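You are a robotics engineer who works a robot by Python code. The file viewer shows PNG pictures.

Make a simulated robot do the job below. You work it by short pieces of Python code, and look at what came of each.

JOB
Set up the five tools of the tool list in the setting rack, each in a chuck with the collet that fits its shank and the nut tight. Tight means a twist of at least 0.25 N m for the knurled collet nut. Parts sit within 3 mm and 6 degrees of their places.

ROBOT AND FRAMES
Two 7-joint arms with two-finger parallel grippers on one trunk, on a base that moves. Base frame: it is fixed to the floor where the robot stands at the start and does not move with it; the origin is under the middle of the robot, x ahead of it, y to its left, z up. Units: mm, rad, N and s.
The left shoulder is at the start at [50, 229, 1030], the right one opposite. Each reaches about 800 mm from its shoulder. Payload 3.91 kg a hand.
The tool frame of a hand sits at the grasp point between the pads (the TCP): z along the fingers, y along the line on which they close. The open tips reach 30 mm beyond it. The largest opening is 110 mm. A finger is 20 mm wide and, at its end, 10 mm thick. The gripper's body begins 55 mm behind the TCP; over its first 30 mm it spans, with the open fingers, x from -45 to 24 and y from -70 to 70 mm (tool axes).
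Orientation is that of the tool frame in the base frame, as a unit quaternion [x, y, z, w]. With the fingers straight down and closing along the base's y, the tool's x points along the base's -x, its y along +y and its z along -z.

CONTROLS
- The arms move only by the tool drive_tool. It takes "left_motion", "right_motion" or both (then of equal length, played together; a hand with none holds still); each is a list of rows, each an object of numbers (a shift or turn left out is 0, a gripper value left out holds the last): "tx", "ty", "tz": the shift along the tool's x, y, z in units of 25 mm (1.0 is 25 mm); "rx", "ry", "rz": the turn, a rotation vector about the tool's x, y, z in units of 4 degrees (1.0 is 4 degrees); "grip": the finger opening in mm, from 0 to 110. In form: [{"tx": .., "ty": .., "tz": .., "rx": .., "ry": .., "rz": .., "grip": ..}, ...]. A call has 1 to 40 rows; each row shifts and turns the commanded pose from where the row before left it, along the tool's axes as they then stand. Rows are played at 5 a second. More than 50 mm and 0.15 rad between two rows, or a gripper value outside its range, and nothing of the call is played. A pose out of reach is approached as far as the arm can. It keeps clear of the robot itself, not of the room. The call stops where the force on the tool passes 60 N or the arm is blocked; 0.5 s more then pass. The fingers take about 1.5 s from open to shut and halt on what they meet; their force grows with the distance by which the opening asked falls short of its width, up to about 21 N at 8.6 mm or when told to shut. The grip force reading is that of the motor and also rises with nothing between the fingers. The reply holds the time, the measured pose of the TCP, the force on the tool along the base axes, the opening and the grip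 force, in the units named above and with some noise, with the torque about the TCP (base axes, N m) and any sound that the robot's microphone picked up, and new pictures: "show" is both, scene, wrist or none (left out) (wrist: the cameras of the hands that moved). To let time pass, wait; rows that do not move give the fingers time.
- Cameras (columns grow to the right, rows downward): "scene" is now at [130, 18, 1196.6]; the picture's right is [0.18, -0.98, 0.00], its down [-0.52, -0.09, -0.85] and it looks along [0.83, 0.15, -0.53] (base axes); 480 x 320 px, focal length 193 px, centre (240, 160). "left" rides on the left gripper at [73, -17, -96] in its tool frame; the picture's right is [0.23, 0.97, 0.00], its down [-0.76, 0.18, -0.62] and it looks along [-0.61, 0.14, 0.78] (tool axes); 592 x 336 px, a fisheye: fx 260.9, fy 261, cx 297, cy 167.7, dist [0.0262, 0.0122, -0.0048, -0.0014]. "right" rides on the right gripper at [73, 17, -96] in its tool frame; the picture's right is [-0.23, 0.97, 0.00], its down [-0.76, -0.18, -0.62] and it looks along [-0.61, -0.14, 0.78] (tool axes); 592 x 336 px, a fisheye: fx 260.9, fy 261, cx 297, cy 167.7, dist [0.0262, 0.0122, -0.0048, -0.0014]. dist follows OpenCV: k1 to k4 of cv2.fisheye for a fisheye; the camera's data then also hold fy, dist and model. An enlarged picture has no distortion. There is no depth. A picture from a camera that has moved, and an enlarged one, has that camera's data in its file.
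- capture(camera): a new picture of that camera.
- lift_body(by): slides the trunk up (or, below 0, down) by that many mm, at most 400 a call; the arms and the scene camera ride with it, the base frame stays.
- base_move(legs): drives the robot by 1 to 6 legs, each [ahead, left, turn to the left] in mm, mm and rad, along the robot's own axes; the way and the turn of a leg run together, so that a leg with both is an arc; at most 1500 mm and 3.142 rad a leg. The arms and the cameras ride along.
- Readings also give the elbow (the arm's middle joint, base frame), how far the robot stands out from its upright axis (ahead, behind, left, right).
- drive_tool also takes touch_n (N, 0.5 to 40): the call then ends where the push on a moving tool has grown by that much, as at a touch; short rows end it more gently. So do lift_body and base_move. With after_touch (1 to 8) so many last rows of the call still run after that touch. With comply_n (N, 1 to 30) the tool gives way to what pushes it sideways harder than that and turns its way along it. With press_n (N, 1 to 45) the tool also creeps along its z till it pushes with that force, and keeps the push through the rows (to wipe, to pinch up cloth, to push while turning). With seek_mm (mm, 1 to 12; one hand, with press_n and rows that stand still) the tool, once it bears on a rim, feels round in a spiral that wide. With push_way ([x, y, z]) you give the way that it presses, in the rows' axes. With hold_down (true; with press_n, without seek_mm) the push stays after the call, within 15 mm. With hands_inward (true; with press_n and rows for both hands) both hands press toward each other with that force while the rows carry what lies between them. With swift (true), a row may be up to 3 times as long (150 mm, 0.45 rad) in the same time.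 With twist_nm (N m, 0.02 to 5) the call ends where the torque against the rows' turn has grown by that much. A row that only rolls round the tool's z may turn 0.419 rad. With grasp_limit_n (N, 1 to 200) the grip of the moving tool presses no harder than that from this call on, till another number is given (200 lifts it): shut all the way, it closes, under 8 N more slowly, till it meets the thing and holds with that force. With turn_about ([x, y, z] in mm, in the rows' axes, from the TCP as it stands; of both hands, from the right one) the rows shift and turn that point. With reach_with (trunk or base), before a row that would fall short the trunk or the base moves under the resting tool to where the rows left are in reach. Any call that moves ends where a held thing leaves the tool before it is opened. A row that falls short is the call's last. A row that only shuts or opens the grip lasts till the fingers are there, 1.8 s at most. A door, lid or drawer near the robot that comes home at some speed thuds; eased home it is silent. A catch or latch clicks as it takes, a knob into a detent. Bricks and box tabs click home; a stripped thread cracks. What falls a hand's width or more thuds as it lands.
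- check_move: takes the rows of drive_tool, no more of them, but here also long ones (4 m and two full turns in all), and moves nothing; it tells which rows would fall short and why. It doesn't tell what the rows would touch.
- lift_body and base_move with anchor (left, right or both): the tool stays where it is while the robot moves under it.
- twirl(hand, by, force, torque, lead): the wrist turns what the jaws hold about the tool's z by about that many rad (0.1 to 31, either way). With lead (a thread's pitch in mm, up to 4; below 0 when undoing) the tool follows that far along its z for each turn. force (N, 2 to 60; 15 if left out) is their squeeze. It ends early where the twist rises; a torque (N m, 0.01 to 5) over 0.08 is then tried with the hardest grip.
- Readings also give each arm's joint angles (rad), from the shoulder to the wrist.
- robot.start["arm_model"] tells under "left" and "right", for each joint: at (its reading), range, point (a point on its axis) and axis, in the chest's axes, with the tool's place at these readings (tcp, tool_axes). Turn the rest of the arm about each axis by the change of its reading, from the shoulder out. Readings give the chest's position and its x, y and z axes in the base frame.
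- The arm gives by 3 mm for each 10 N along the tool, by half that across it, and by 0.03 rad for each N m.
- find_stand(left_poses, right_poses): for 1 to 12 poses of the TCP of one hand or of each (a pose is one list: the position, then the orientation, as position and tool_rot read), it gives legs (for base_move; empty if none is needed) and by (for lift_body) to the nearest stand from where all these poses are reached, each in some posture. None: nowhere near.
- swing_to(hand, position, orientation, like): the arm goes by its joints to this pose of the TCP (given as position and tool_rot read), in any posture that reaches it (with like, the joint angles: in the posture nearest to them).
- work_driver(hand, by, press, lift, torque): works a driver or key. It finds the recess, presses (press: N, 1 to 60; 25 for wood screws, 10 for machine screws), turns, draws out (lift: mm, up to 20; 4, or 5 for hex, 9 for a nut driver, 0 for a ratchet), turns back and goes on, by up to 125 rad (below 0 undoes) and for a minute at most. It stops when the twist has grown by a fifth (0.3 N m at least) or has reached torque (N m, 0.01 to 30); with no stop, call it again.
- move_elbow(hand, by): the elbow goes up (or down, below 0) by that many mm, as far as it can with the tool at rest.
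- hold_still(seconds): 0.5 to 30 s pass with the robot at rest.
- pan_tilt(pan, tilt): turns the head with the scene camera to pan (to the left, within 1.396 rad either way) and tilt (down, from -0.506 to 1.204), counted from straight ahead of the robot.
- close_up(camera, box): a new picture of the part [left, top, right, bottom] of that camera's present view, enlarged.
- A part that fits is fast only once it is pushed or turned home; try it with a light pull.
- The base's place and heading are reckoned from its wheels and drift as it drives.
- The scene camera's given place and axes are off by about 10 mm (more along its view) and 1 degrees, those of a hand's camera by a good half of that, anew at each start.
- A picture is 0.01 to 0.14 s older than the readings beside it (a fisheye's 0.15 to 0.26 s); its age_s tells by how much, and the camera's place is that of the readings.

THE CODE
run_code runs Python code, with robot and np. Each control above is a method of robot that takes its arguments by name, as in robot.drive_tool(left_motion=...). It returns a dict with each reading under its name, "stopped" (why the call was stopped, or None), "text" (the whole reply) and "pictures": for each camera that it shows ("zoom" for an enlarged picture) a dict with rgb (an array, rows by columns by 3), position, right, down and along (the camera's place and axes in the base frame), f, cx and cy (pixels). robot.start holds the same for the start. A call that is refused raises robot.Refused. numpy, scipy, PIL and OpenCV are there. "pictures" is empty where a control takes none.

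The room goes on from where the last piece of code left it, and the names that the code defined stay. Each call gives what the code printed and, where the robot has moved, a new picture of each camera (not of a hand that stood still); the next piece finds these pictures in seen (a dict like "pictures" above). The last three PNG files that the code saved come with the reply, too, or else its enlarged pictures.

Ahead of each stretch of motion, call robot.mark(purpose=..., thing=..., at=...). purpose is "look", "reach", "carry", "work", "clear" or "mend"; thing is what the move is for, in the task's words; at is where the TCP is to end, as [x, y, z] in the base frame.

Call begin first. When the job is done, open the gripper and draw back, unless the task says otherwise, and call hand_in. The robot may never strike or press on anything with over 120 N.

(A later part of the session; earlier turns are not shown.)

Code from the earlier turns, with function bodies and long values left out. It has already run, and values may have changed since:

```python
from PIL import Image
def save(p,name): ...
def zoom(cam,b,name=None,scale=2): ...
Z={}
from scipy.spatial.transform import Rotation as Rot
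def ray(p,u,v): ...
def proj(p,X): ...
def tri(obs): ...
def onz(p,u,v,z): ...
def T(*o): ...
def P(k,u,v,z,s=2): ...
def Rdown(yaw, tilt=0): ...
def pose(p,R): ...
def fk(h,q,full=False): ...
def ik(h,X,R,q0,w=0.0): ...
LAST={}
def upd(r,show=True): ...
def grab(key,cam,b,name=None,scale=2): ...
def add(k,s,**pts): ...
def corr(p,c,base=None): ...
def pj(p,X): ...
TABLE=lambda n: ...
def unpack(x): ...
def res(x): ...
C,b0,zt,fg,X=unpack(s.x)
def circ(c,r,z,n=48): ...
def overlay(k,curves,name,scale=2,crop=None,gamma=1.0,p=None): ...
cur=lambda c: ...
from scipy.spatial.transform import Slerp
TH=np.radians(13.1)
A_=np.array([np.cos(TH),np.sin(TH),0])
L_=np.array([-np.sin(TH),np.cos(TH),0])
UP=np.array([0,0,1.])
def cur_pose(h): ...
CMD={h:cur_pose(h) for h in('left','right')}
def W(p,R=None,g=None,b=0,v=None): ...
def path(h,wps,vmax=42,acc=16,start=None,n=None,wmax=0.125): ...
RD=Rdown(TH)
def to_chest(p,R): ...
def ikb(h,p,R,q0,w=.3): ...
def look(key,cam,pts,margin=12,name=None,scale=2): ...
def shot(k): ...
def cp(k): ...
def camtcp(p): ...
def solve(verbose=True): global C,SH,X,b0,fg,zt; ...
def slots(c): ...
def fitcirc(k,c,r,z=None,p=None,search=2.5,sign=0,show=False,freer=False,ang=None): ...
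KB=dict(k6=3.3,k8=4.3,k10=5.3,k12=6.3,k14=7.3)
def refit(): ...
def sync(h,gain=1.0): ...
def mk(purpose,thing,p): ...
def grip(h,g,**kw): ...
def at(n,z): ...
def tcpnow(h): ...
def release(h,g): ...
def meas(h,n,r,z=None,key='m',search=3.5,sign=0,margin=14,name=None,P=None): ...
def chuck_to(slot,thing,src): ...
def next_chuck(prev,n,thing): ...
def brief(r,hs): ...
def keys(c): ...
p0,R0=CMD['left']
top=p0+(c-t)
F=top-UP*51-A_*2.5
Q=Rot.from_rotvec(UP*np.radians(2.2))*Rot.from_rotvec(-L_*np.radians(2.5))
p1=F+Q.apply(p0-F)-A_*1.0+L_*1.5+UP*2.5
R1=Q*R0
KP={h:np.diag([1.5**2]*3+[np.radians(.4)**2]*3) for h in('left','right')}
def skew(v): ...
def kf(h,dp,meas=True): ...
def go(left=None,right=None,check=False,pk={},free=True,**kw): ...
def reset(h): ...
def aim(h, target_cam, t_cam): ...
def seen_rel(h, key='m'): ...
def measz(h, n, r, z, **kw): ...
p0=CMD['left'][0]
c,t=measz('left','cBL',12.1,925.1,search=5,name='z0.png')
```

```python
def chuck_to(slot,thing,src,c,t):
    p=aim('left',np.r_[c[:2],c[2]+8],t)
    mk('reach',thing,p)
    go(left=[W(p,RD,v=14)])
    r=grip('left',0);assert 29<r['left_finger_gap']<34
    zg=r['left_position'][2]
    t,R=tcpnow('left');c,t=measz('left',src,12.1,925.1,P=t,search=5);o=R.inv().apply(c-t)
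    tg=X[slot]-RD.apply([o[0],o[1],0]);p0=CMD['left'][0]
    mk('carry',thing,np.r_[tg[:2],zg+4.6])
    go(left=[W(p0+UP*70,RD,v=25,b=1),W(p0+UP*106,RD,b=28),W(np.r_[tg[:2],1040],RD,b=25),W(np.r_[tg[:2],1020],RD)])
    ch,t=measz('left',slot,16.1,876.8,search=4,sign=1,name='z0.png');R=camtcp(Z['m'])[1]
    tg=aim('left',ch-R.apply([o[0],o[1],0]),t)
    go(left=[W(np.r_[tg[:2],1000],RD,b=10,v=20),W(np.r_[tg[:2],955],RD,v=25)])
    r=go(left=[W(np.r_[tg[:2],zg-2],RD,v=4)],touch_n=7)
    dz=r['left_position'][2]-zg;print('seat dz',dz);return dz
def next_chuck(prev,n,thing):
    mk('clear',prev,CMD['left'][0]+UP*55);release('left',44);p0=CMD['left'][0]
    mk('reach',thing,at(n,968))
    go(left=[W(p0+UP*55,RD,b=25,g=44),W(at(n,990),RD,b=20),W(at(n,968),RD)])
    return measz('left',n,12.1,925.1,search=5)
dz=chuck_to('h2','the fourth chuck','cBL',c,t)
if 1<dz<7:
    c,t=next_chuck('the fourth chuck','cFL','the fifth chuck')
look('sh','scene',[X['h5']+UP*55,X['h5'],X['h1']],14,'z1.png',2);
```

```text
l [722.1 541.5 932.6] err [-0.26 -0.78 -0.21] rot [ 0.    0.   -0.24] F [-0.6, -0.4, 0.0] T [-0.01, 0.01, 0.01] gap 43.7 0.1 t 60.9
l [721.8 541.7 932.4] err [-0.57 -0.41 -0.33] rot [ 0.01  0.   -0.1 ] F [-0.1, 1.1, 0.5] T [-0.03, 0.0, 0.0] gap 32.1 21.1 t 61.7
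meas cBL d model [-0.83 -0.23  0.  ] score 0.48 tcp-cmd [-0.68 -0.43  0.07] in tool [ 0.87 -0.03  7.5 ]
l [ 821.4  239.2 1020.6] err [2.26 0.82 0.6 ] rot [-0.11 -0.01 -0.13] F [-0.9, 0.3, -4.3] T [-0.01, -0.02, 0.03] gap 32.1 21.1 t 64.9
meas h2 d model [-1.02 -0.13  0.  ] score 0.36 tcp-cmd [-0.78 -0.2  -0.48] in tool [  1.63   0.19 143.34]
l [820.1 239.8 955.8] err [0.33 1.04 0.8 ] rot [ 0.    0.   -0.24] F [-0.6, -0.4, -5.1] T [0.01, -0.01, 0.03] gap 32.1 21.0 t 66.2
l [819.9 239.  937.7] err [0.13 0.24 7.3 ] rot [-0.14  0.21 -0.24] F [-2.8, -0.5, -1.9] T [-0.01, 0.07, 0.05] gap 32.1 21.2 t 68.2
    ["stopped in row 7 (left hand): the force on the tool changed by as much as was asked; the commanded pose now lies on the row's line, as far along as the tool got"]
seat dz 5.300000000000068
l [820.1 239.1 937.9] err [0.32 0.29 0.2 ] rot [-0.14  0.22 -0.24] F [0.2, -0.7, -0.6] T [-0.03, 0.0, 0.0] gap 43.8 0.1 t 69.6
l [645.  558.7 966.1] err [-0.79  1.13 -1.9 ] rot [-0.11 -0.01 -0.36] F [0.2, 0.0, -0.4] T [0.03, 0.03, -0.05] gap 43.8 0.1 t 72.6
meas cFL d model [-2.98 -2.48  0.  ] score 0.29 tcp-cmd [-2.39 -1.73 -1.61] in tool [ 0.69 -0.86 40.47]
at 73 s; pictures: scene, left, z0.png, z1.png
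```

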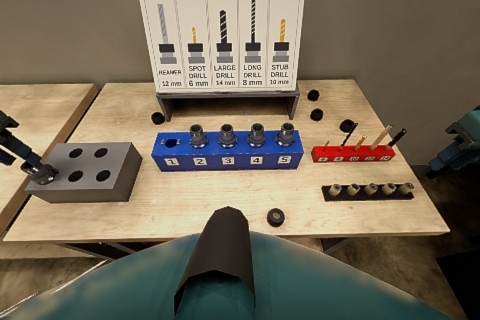

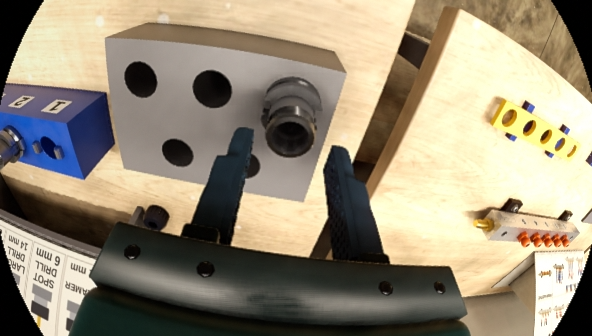

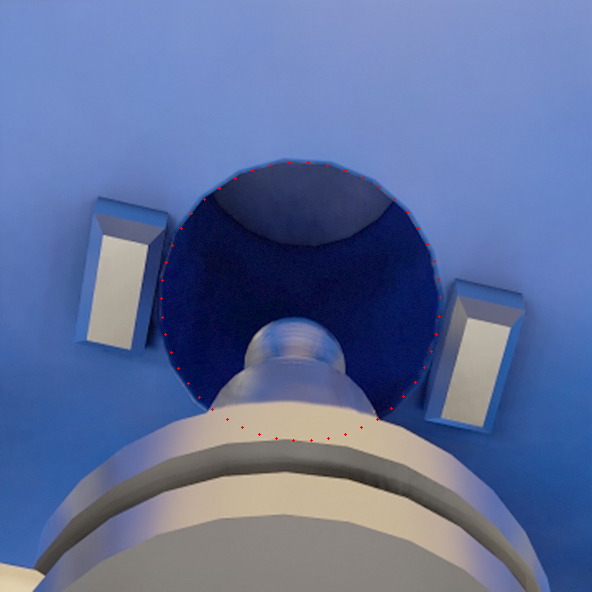

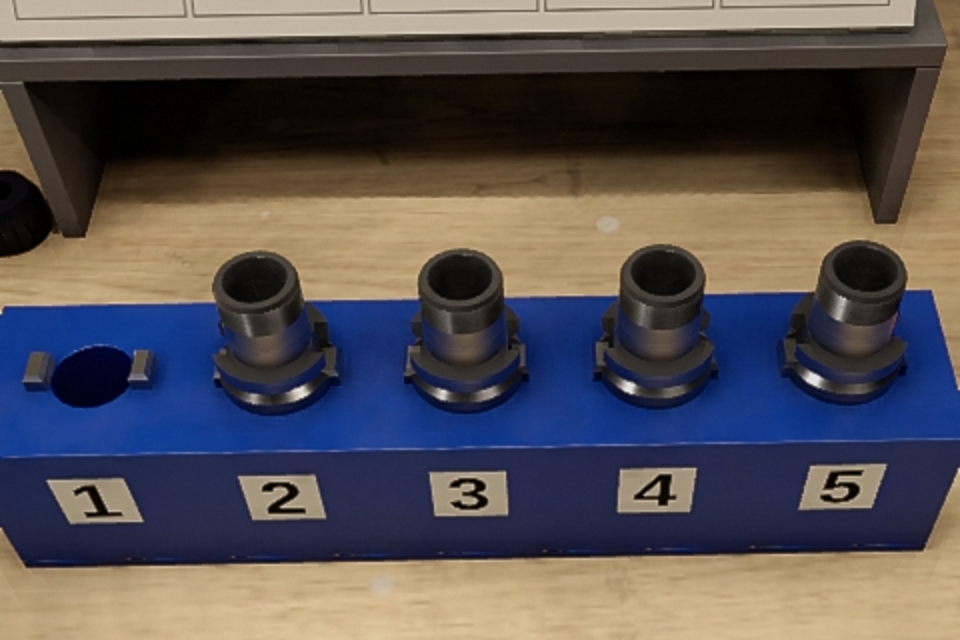

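```python
overlay('m',[circ(c,12.1,c[2])],'z0.png',1,gamma=.6)
for n in ['h2','h3','h4','h5']:
    look('sh','scene',[X[n]+UP*66,X[n]+L_*30,X[n]-L_*30-A_*25],4)
    print(n,fitcirc('sh',np.r_[X[n][:2],929.4],12.1,search=3,sign=1)[0]-X[n])
```

```text
h2 [-0.11  0.59 52.57]
h3 [-0.76 -0.16 52.64]
h4 [-0.41  0.21 52.63]
h5 [-0.23  0.42 52.6 ]
at 73 s; pictures: z0.png
```

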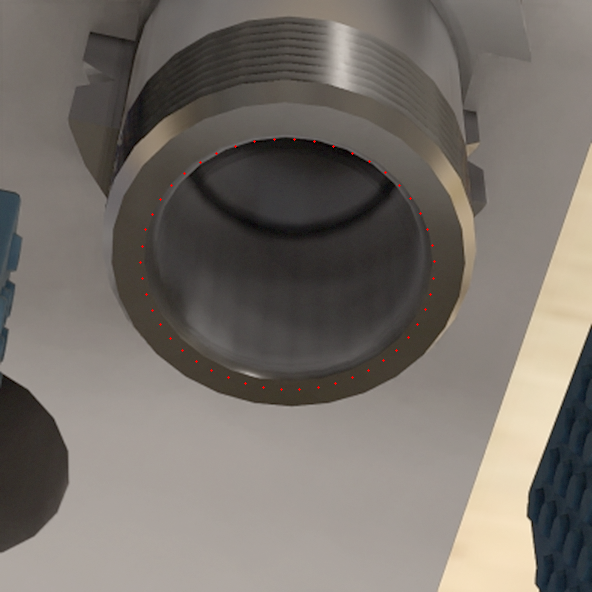

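```python
dz=chuck_to('h1','the fifth chuck','cFL',c-A_*.5,t)
look('sh','scene',[X['h3']+UP*55,X['h3'],X['h1']+L_*30],14,'z1.png',2);
```

```text
l [643.2 557.8 934.4] err [-1.19  0.73  0.49] rot [ 0.    0.   -0.24] F [0.0, 0.2, 0.2] T [0.04, 0.01, -0.01] gap 43.8 0.0 t 73.6
l [643.2 557.8 934.4] err [-0.94  0.54  0.28] rot [-0.   -0.   -0.23] F [-0.6, 0.6, 0.9] T [-0.05, 0.01, 0.01] gap 31.9 21.0 t 74.1
meas cFL d model [2.86 0.62 0.  ] score 0.46 tcp-cmd [-1.55  0.32 -1.89] in tool [-2.92 -0.02  8.21]
l [ 801.5  310.6 1020.5] err [ 3.1  -0.35  0.5 ] rot [ 0.    0.   -0.24] F [0.8, -0.1, -4.8] T [0.0, -0.02, 0.01] gap 31.9 21.2 t 77.1
meas h1 d model [-1.88 -0.58  0.  ] score 0.43 tcp-cmd [ 1.12 -0.68 -0.63] in tool [  0.53   1.37 143.21]
l [796.4 310.7 955.7] err [-0.23 -0.22  0.7 ] rot [ 0.    0.   -0.36] F [-0.3, -0.7, -4.6] T [-0.01, 0.02, 0.01] gap 31.9 20.3 t 78.5
l [797.7 313.4 938.9] err [1.07 2.48 6.5 ] rot [-0.02 -0.81 -0.24] F [1.9, 0.2, -5.3] T [0.03, -0.1, -0.01] gap 31.9 21.2 t 80.4
    ["stopped in row 6 (left hand): the force on the tool changed by as much as was asked; the commanded pose now lies on the row's line, as far along as the tool got"]
seat dz 4.5
at 80 s; pictures: scene, left, z0.png, z1.png
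```

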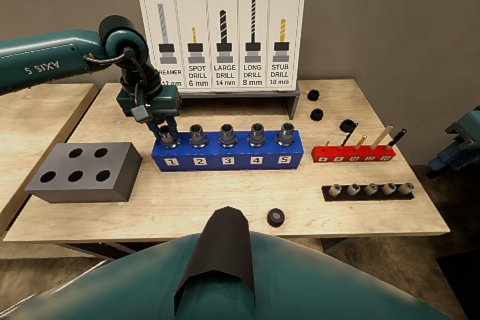

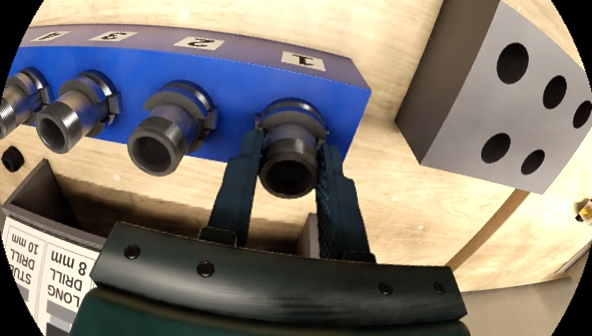

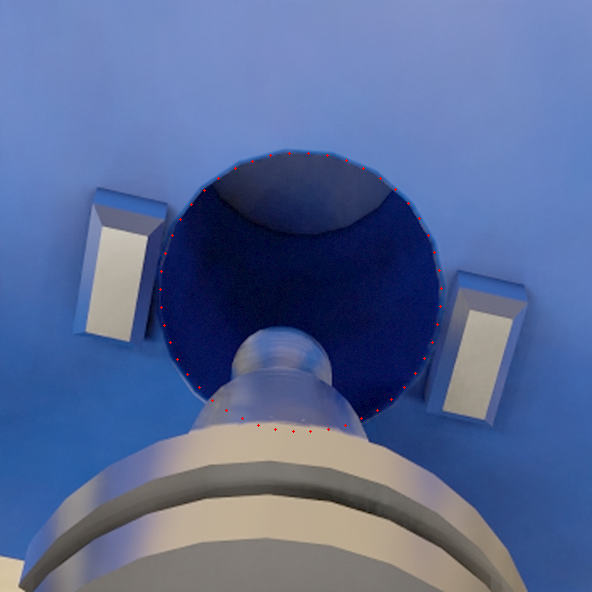

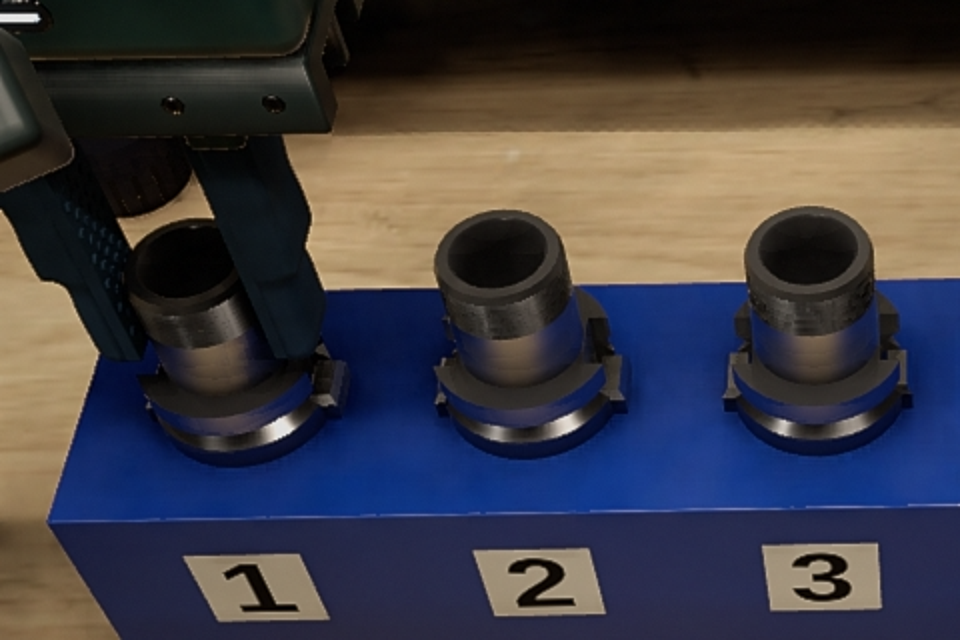

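```python
def al(p): return np.array([p@A_,p@L_,p[2]])
def bp(a,l,z): return a*A_+l*L_+z*UP
for n in ['stL','stR','stTL','stTR','nL','nR1','nR2','nR3','nF','h1','h5','k6','t6','t8','t10','t12','t14','rBLT','rBRT']: print(n,al(X[n]))
print('chest',al(np.array(LAST['chest position'])))
RnL=Rdown(TH+np.radians(125),-np.radians(40))
def low_corner(R):
    cs=[R.apply([x,0,30]) for x in(-10,10)];return min(cs,key=lambda v:v[2])
uL=-RnL.apply([0,0,1]);uL[2]=0;uL/=np.linalg.norm(uL)
pL=np.r_[X['nL'][:2],zt+3]+uL*2-low_corner(RnL);print(al(pL))
park=pL-RnL.apply([0,0,1])*170+UP*30
p0=CMD['left'][0]
wl=[W(p0+UP*55,RD,b=25),W(park,RnL,g=54)]
go(left=wl+[W(pL-RnL.apply([0,0,1])*50,RnL),W(pL,RnL)],check=True)
print(ikb('left',pL,RnL,[1.4,.6,-1.4,1.0,-1.6,1.5,-.7]))
```

```text
stL [1016.47  191.59  797.7 ]
stR [1017.88 -248.24  797.63]
stTL [1016.39  191.11  906.5 ]
stTR [1017.69 -248.13  906.23]
nL [1023.36  220.03  824.42]
nR1 [1137.34 -345.93  824.42]
nR2 [1027.9  -331.39  824.42]
nR3 [ 971.35 -418.47  824.42]
nF [ 669.28 -142.39  824.42]
h1 [851.02 121.88 876.76]
h5 [ 851.6 -178.8  876.8]
k6 [ 732.34 -479.47  837.54]
t6 [ 851.56 -298.17  872.95]
t8 [ 851.15 -342.81  937.94]
t10 [ 851.85 -388.63  889.09]
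t12 [ 851.51 -434.07  927.78]
t14 [ 850.74 -476.73  912.04]
rBLT [890.33 166.45 876.72]
rBRT [ 891.2  -223.32  876.77]
chest [ 387.56  -48.2  1147.4 ]
[1015.55  231.18  830.07]
29 every row is in reach
(array([ 1.02,  0.76, -1.13,  1.01, -1.35,  0.94, -0.98]), np.float64(4.09814715456624e-12))
at 80 s; pictures: scene
```

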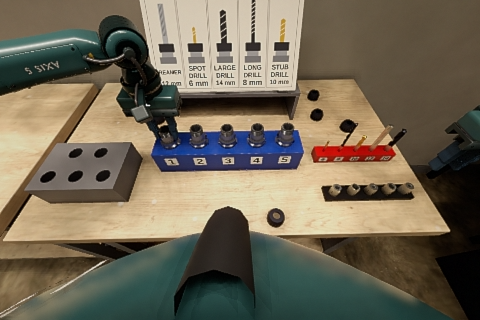

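```python
mk('clear','the fifth chuck',park);release('left',44)
reset('right');kf('right',np.zeros(3))
c,t=measz('right','k6',KB['k6']+.35,837.5,search=3,sign=1)
p=aim('right',np.r_[c[:2],c[2]+16],t)
p0=CMD['left'][0]
mk('reach','the 6 mm collet',p)
go(left=[W(p0+UP*55,RD,b=25),W(park,RnL,g=54)],right=[W(p,RD,g=32)])
r=grip('right',0)
t,R=tcpnow('right');c,t=measz('right','k6',KB['k6']+.35,837.5,P=t,search=5,sign=1,margin=40,name='z0.png')
look('sh','scene',[X['h5']+UP*55,X['h5'],X['h1']+L_*30],14,'z1.png',2);
```

```text
l [795.3 311.6 938. ] err [-1.3   0.7  -0.89] rot [-0.1  -0.13  0.35] F [0.5, -0.4, 0.4] T [0.0, 0.03, 0.0] gap 43.9 0.0 t 81.0
meas k6 d model [0.5  0.64 0.  ] score 0.37 tcp-cmd [ 0.5  -1.11  1.08] in tool [ -3.59   6.07 121.03]
l [853.9 530.3 988.4] err [-1.49  1.98 -1.89] rot [-0.26  0.05  0.16] F [0.5, 0.3, 0.4] T [-0.04, 0.0, 0.01] gap 53.7 0.1 t 85.9
r [ 820.9 -298.9  853.3] err [-1.05  0.36  0.34] rot [ 0.09  0.24 -0.24] F [0.6, -0.4, -0.5] T [0.04, 0.01, -0.03] gap 32.3 0.0 t 85.9
r [ 820.9 -298.8  853.4] err [-0.6   0.3   0.33] rot [-0.06  0.13 -0.16] F [-0.3, 0.6, 0.1] T [-0.02, 0.03, -0.03] gap 21.2 21.2 t 86.4
meas k6 d model [0.12 0.21 0.  ] score 0.26 tcp-cmd [ 1.28 -1.4  -0.06] in tool [-0.22  0.16 15.7 ]
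at 86 s; pictures: scene, right, left, z0.png, z1.png
```

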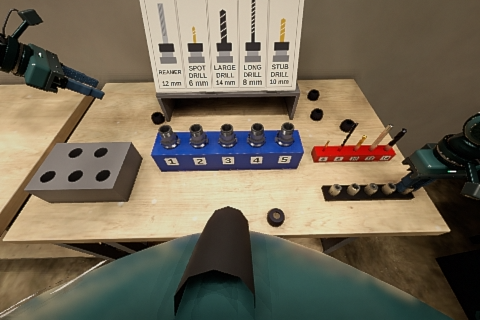

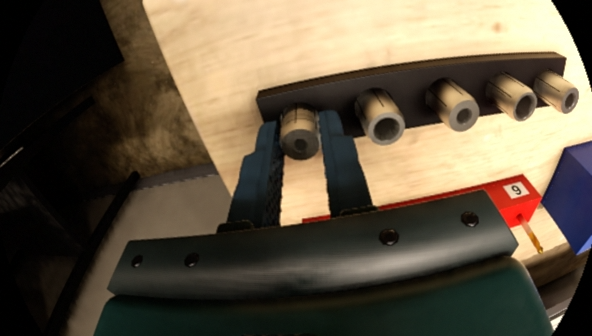

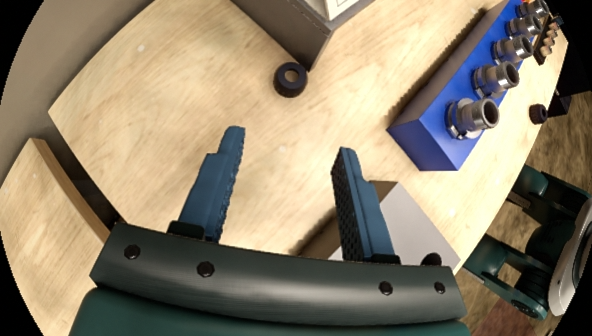

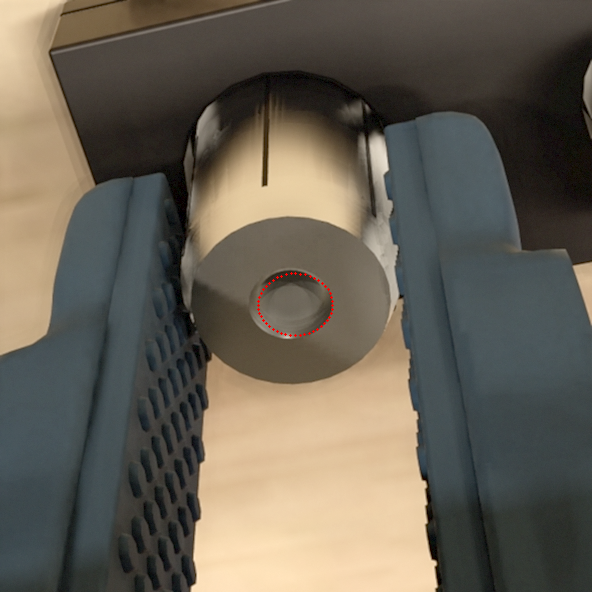

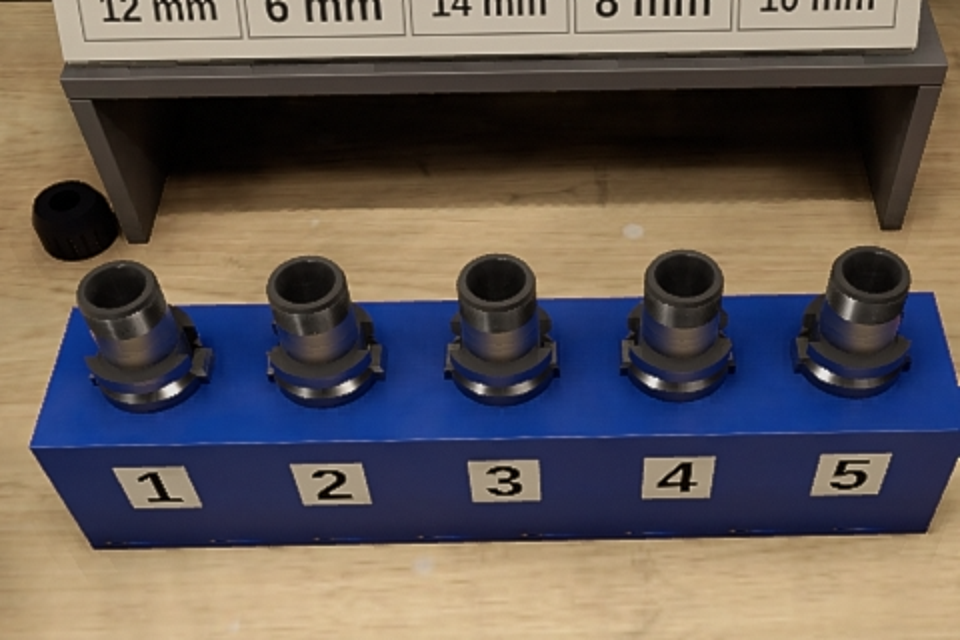

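```python
c,rr,s_=fitcirc('m',c,9.55,search=1.5,freer=True);t,R=camtcp(Z['m']);o=R.inv().apply(c-t);print(o,rr,s_)
ZN=929.4
for i in range(1,6): X[f'c{i}']=np.r_[X[f'h{i}'][:2],ZN]
p0=CMD['right'][0];tg=at('c2',1003)-RD.apply([o[0],o[1],0])
mk('carry','the 6 mm collet',np.r_[tg[:2],958])
go(right=[W(p0+UP*25,RD,v=16,b=1),W(p0+UP*150,RD,b=100),W(np.r_[tg[:2],1018],RD,b=14),W(tg,RD)])
t,R=tcpnow('right')
look('rg','right',[t+R.apply([x,y,z]) for x in(-16,16) for y in(-20,20) for z in (16,80)],3,'z0.png',2)
look('sh','scene',[t-UP*10,X['c2']+L_*25,X['c2']-L_*25-A_*25],4,'z1.png',2);
```

```text
[ 0.02 -0.31 15.7 ] 9.833333333333334 0.6335292781096243
r [ 816.2  238.3 1001.5] err [-2.04 -0.16 -1.5 ] rot [0.1  0.13 0.11] F [0.6, -0.8, -1.0] T [-0.01, -0.01, -0.01] gap 21.2 21.1 t 90.7
at 91 s; pictures: scene, right, z0.png, z1.png
```

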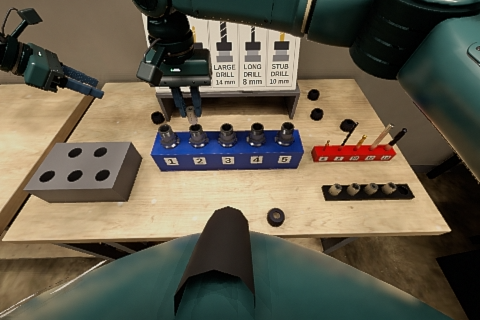

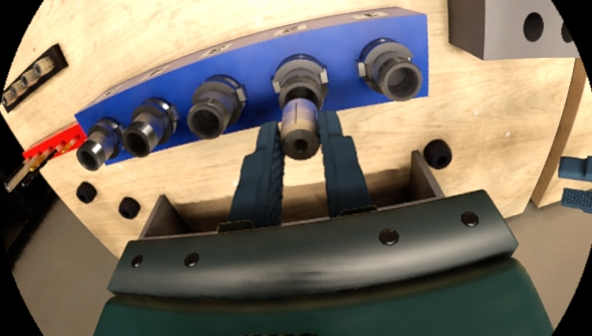

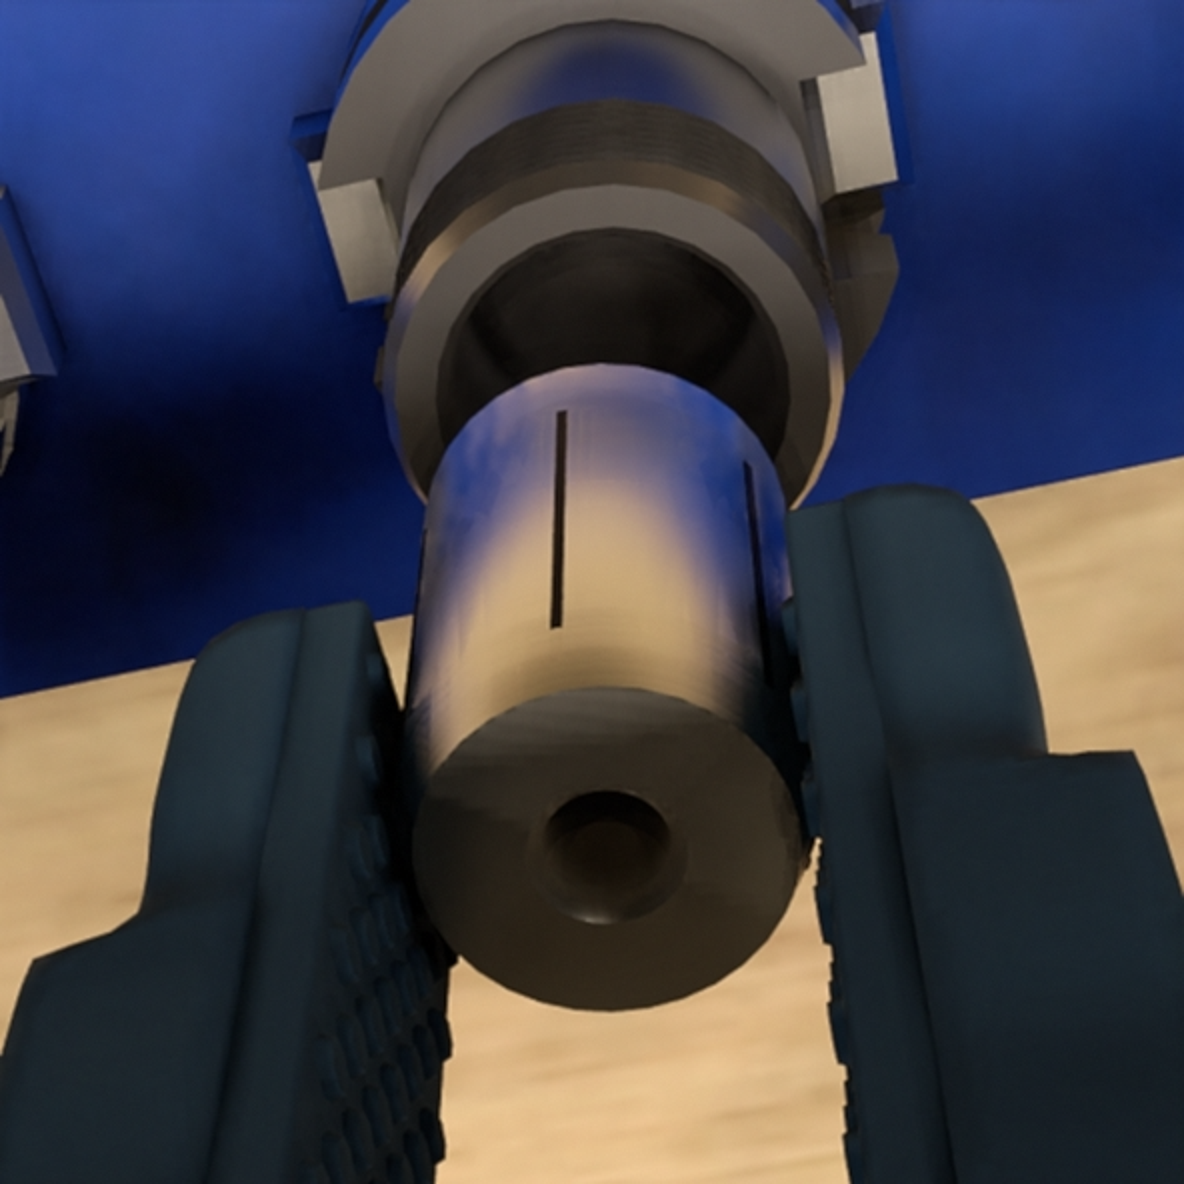

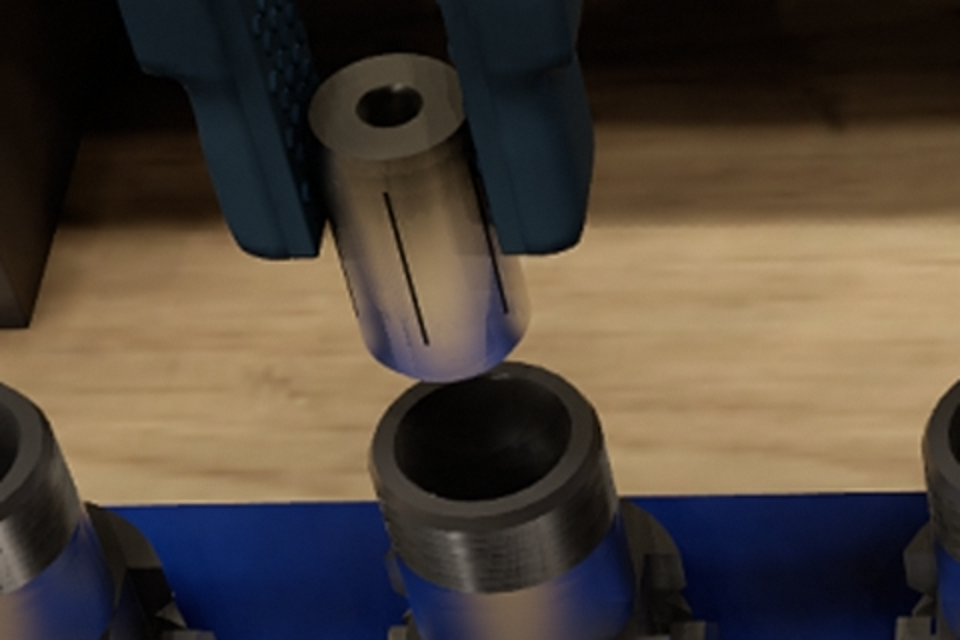

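```python
FRONT=np.linspace(TH+np.radians(80),TH+np.radians(280),60)
def two(h,P,r,ang=None,sign=0,search=3,tag='a',margin=6,angs=None):
    out=[]
    for cam,k in((h,tag+'h'),('scene',tag+'s')):
        look(k,cam,[P+d*(r+6) for d in(A_,-A_,L_,-L_)],margin if cam!='scene' else 6)
        c,_,s=fitcirc(k,P,r,search=search,sign=sign,ang=ang if cam!='scene' else angs);out.append((k,c,s))
    Xt,e=tri([(cp(k),*pj(cp(k),c)) for k,c,s in out])
    return Xt,e,out
def strip(items,name='z0.png',gamma=.6):
    ims=[]
    for k,cv in items:
        overlay(k,cv,'tmp.png',1,gamma=gamma);im=Image.open('tmp.png');ims.append(im.resize((int(im.width*400/im.height),400)))
    import os;os.remove('tmp.png')
    o=Image.new('RGB',(sum(i.width for i in ims),400));x=0
    for i in ims:o.paste(i,(x,0));x+=i.width
    o.save(name)
t,R=tcpnow('right')
Pk,e1,o1=two('right',t+R.apply(o),9.8,tag='a')
Pc,e2,o2=two('right',X['c2'],12.1,ang=FRONT,sign=1,tag='b')
print('collet',al(Pk),e1,[(al(c),s) for k,c,s in o1]);print('chuck',al(Pc),e2,[(al(c),s) for k,c,s in o2]);print(al(Pc-Pk))
strip([(k,[circ(c,9.8,c[2])]) for k,c,s in o1]+[(k,[circ(c,12.1,c[2])]) for k,c,s in o2])
ck=o1[0][1]
overlay('rg',[circ(ck,11.3,ck[2]-33),circ(ck,10.5,ck[2]-36),circ(ck,11.3,ck[2]-6)],'z1.png',1.5)
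```

```text
collet [847.42  46.59 989.54] [0.32 0.32] [(array([849.19,  46.06, 987.29]), np.float64(0.6119389778069004)), (array([849.8 ,  47.59, 987.29]), np.float64(0.5832633961171747))]
chuck [850.49  46.78 930.15] [0.29 0.29] [(array([851.02,  46.47, 929.4 ]), np.float64(0.5810205486984219)), (array([851.  ,  47.21, 929.4 ]), np.float64(0.6594262604831498))]
[  3.07   0.18 -59.39]
at 91 s; pictures: z0.png, z1.png
```

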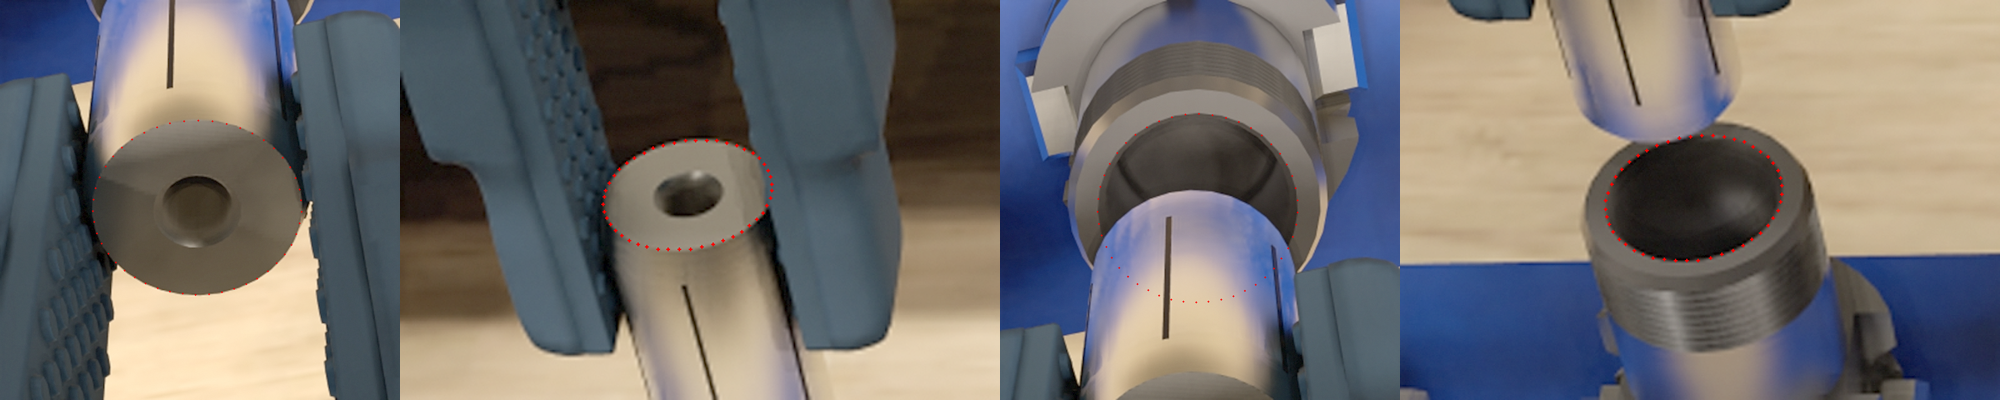

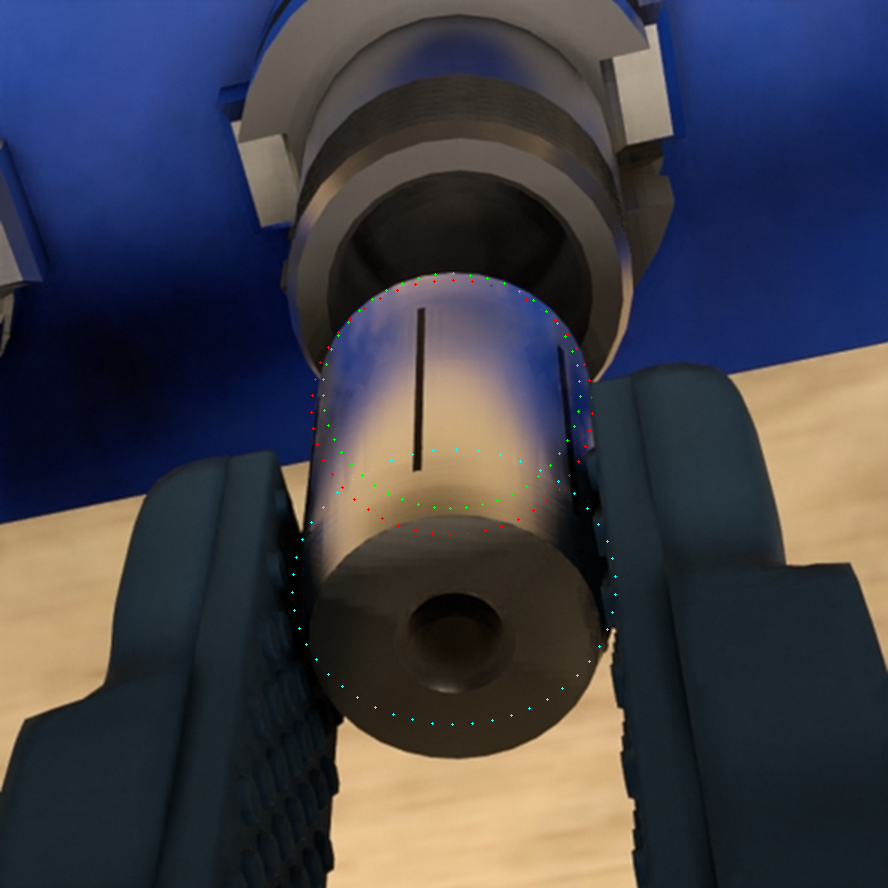

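```python
def go(left=None,right=None,check=False,pk={},free=True,tail=None,**kw):
    w={h:x for h,x in(('left',left),('right',right)) if x}
    pl={h:path(h,x,**pk) for h,x in w.items()};N=max(len(v[0]) for v in pl.values())
    pl={h:path(h,x,n=N,**pk) for h,x in w.items()}
    args={h+'_motion':v[0]+(tail or []) for h,v in pl.items()}
    if check:
        r=robot.check_move(**args);print(N,r['text']);return r
    st=dict(CMD);r=upd(robot.drive_tool(**args,**kw),False)
    for h in w: CMD[h]=pl[h][1]
    brief(r,w)
    for h in w:
        if r['stopped']:
            if "row's line" in r['stopped']:
                p,R=st[h];best=None;pm,Rm=cur_pose(h)
                for row in pl[h][0]:
                    d=R.apply(25*np.array([row['tx'],row['ty'],row['tz']]));rv=np.radians(4)*np.array([row['rx'],row['ry'],row['rz']])
                    for f in np.linspace(0,1,21):
                        q,Q=p+f*d,R*Rot.from_rotvec(f*rv);e=np.linalg.norm(q-pm)**2+(100*(Q*Rm.inv()).magnitude())**2
                        if best is None or e<best[0]: best=(e,q,Q)
                    p,R=p+d,R*Rot.from_rotvec(rv)
                CMD[h]=best[1:];KP[h][:3,:3]+=np.diag([.5,.5,1.5])**2
            else: reset(h)
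        else: kf(h,CMD[h][0]-st[h][0],free and np.linalg.norm(r[h+'_force'][:2])<2.5 and 'touch_n' not in kw and 'press_n' not in kw)
    return r
tg=aim('right',A_*1.8+L_*.1,np.zeros(3))
r=go(right=[W(np.r_[tg[:2],988],RD,b=5,v=5),W(np.r_[tg[:2],961.5],RD,v=5)],touch_n=5)
look('sh','scene',[X['c2']+UP*30,X['h2']+L_*25,X['h2']-L_*25-A_*25],4,'z1.png',2);
```

```text
r [818.  238.2 962. ] err [-0.29 -0.69  0.5 ] rot [-0.01  0.11  0.11] F [-0.4, 0.1, -1.0] T [0.01, 0.04, 0.0] gap 21.2 20.7 t 92.9
at 93 s; pictures: scene, right, z1.png
```

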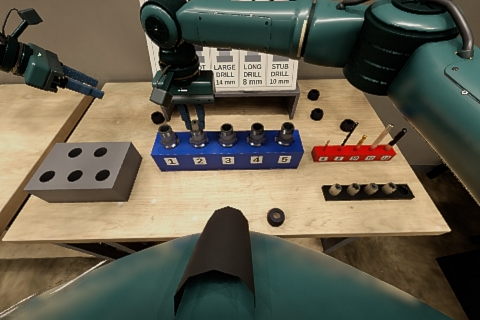

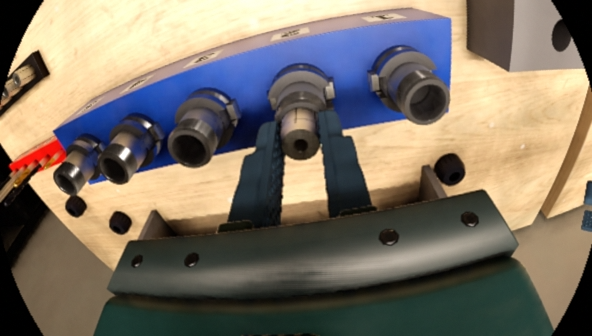

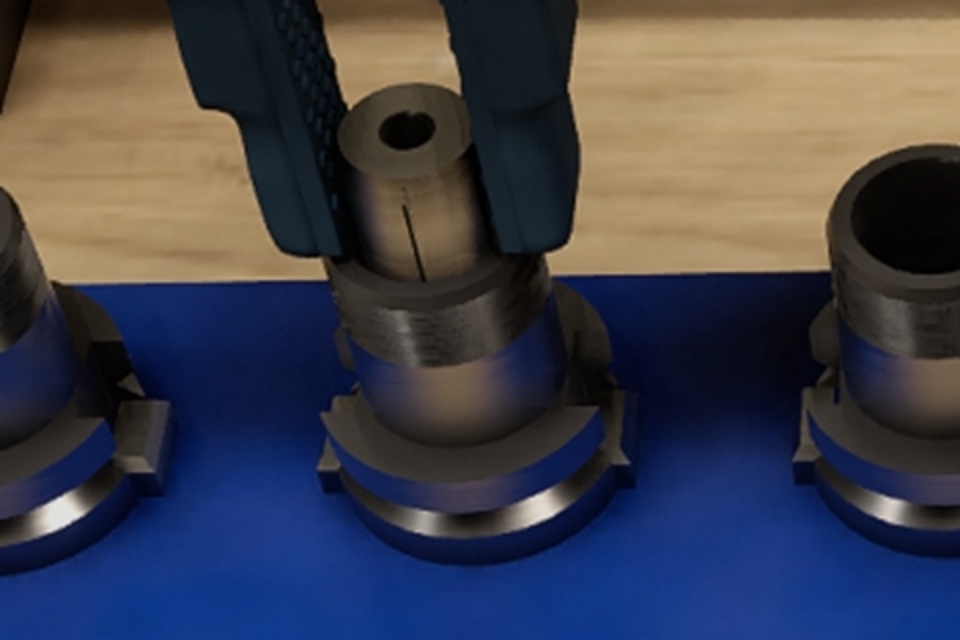

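```python
def fetch_collet(prev,n,slot):
    thing=f'the {n[1:]} mm collet';p0=CMD['right'][0]
    mk('clear',prev,p0+UP*35);release('right',32)
    mk('reach',thing,at(n,853.5))
    go(right=[W(p0+UP*40,RD,b=20,g=32),W(at(n,990),RD,b=80),W(at(n,882),RD)])
    c,t=measz('right',n,9.8,837.5,search=4)
    go(right=[W(aim('right',c+UP*16,t),RD,v=14)])
    r=grip('right',0);assert 19<r['right_finger_gap']<23
    t,R=tcpnow('right');c,t=measz('right',n,9.8,837.5,P=t,search=4);o=R.inv().apply(c-t)
    p0=CMD['right'][0];tg=at(slot,1003)-RD.apply([o[0],o[1],0])
    mk('carry',thing,np.r_[tg[:2],961])
    go(right=[W(p0+UP*25,RD,v=16,b=1),W(p0+UP*160,RD,b=100),W(np.r_[tg[:2],1022],RD,b=14),W(tg,RD)])
    t,R=tcpnow('right');t[2]=(t[2]+cur_pose('right')[0][2])/2
    Pk,e1,o1=two('right',t+R.apply(o),9.8,tag='a')
    Pc,e2,o2=two('right',X[slot],12.1,ang=FRONT,sign=1,tag='b')
    dh,ds=o2[0][1]-o1[0][1],o2[1][1]-o1[1][1];print('hand',al(dh),'scene',al(ds),'tri',al(Pc-Pk))
    strip([(k,[circ(c,9.8,c[2])]) for k,c,s in o1]+[(k,[circ(c,12.1,c[2])]) for k,c,s in o2])
    return dh,ds,o
dh,ds,o=fetch_collet('the 6 mm collet','k12','c1')
look('sh','scene',[X['c2']+UP*30,X['h2']+L_*25,X['h2']-L_*25-A_*25],4)
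for z in (939,941,943): print(z,[np.round(v,2) for v in fitcirc('sh',at('c2',z),9.8,search=3)][0]-X['c2'])
```

```text
r [818.  238.3 962. ] err [-0.29 -0.59  0.5 ] rot [0.   0.   0.11] F [0.7, -0.4, -0.2] T [-0.03, -0.02, -0.02] gap 32.4 0.1 t 93.4
r [ 810.9 -258.2  882.4] err [-0.78 -1.16  0.4 ] rot [-0.01  0.11  0.11] F [-0.2, 0.3, 0.0] T [0.0, 0.0, 0.04] gap 32.4 0.0 t 97.3
meas k12 d model [0.89 0.96 0.  ] score 0.65 tcp-cmd [ 0.24 -0.71  0.57] in tool [-1.34  1.69 45.04]
r [ 812.4 -256.2  853.7] err [ 0.36 -0.38  0.48] rot [-0.01  0.11  0.11] F [0.1, 1.1, 0.7] T [-0.01, -0.01, -0.04] gap 32.4 0.1 t 98.4
r [ 812.5 -256.1  853.7] err [ 0.38 -0.2   0.37] rot [ 0.01 -0.02  0.09] F [0.4, 0.6, 0.4] T [-0.02, -0.02, 0.0] gap 21.4 20.8 t 98.9
meas k12 d model [-0.55 -0.54  0.  ] score 0.65 tcp-cmd [ 0.42 -0.59 -0.69] in tool [ 0.62 -0.41 15.67]
r [ 803.1  312.3 1002.9] err [ 1.33  0.17 -0.1 ] rot [ 0.13 -0.1   0.11] F [-0.3, 0.8, -1.0] T [-0.01, 0.01, 0.0] gap 21.4 20.6 t 103.3
hand [ -2.04   1.7  -58.13] scene [ -2.64  -0.37 -58.13] tri [  0.1    1.22 -60.76]
939 [2.74 1.06 9.6 ]
941 [ 0.87 -0.04 11.6 ]
943 [-1.01 -1.16 13.6 ]
at 103 s; pictures: scene, right, z0.png
```

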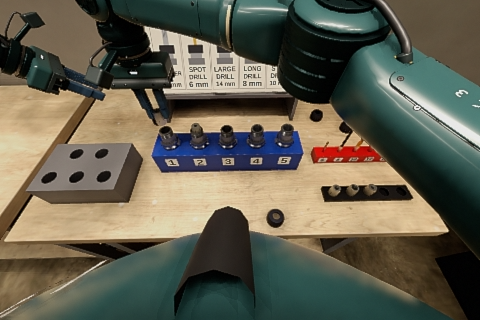

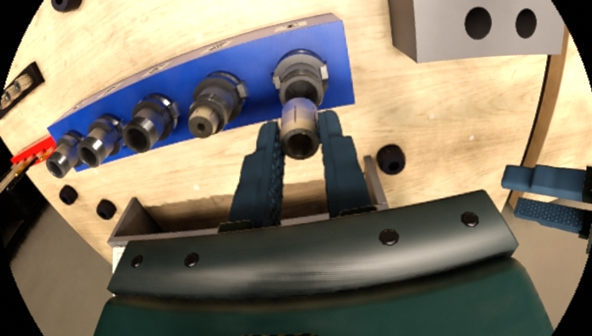

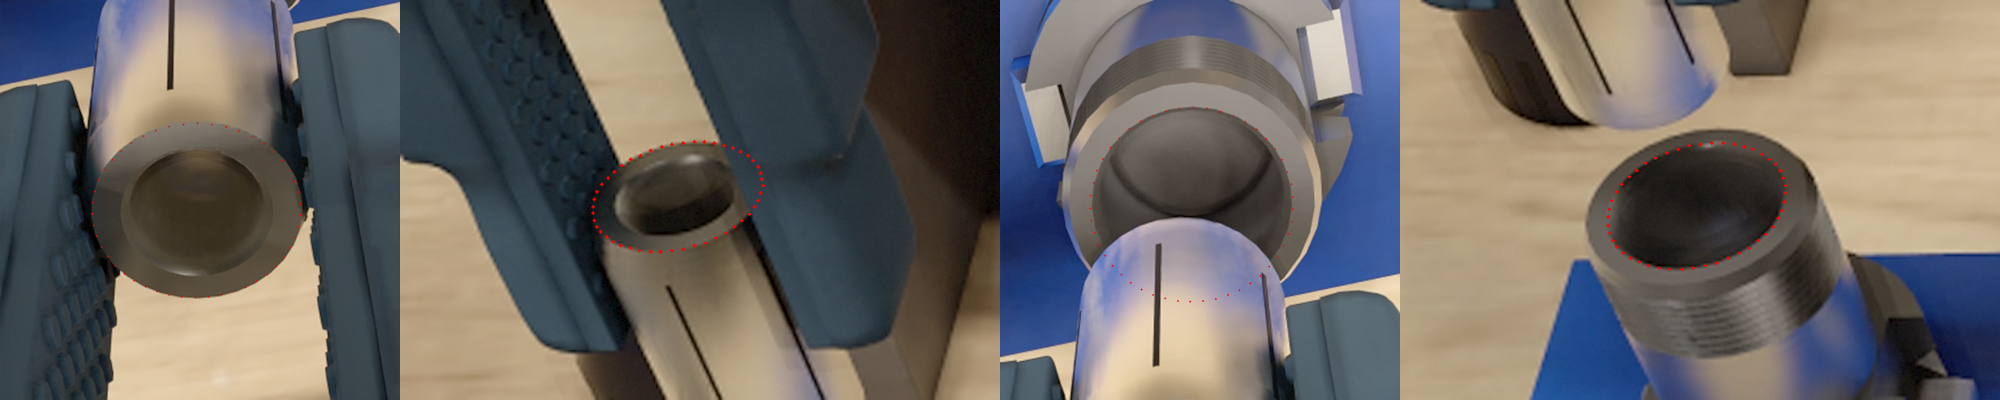

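```python
def set_collet(d):
    tg=aim('right',np.r_[d[:2],0],np.zeros(3))
    r=go(right=[W(np.r_[tg[:2],988],RD,b=5,v=5),W(np.r_[tg[:2],961],RD,v=5)],touch_n=5)
    return r['right_position'][2]<965
def offs():
    o1=[(k,fitcirc(k,c,9.8,search=.5)[0]) for k,c in ()]
ok=set_collet(A_*-1.0+L_*1.4)
if ok: dh,ds,o=fetch_collet('the 12 mm collet','k14','c3')
```

```text
r [801.3 312.6 961.6] err [-0.07 -0.77  0.6 ] rot [0.   0.   0.11] F [-0.6, 0.1, 0.7] T [-0.02, 0.03, 0.0] gap 21.4 20.5 t 105.4
r [801.4 312.5 961.7] err [ 0.03 -0.87  0.7 ] rot [ 0.13 -0.1   0.11] F [0.2, 0.3, 0.3] T [-0.03, 0.0, -0.01] gap 32.0 0.1 t 106.0
r [ 793.4 -170.8  882.4] err [ 2.45 -1.5   0.4 ] rot [ 0.01 -0.11  0.11] F [0.1, -0.4, -0.7] T [0.01, -0.01, 0.01] gap 32.0 0.1 t 109.8
meas k14 d model [-2.7  -0.54  0.  ] score 0.44 tcp-cmd [ 0.28 -2.01  1.02] in tool [ 3.12  2.47 45.25]
r [ 788.7 -168.4  854.1] err [-0.22  0.04  1.11] rot [ 0.13 -0.1  -0.  ] F [0.5, 0.4, -1.1] T [0.01, 0.02, 0.02] gap 32.0 0.0 t 110.8
r [ 788.9 -168.3  854.1] err [0.01 0.14 0.92] rot [ 0.12 -0.09  0.  ] F [0.6, 1.1, -0.2] T [-0.04, 0.0, 0.02] gap 20.9 20.3 t 111.6
meas k14 d model [1.77 0.02 0.  ] score 0.68 tcp-cmd [ 0.84 -0.96 -0.47] in tool [-1.68 -0.4  15.91]
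r [ 835.4  165.4 1003. ] err [1.43 0.31 0.  ] rot [ 0.01 -0.11 -0.  ] F [-0.8, -0.6, -0.5] T [0.02, 0.01, 0.04] gap 20.9 21.2 t 115.1
hand [ -2.13   0.93 -58.14] scene [ -2.06   0.42 -58.14] tri [ -1.4    0.65 -59.34]
at 115 s; pictures: scene, right, z0.png
```

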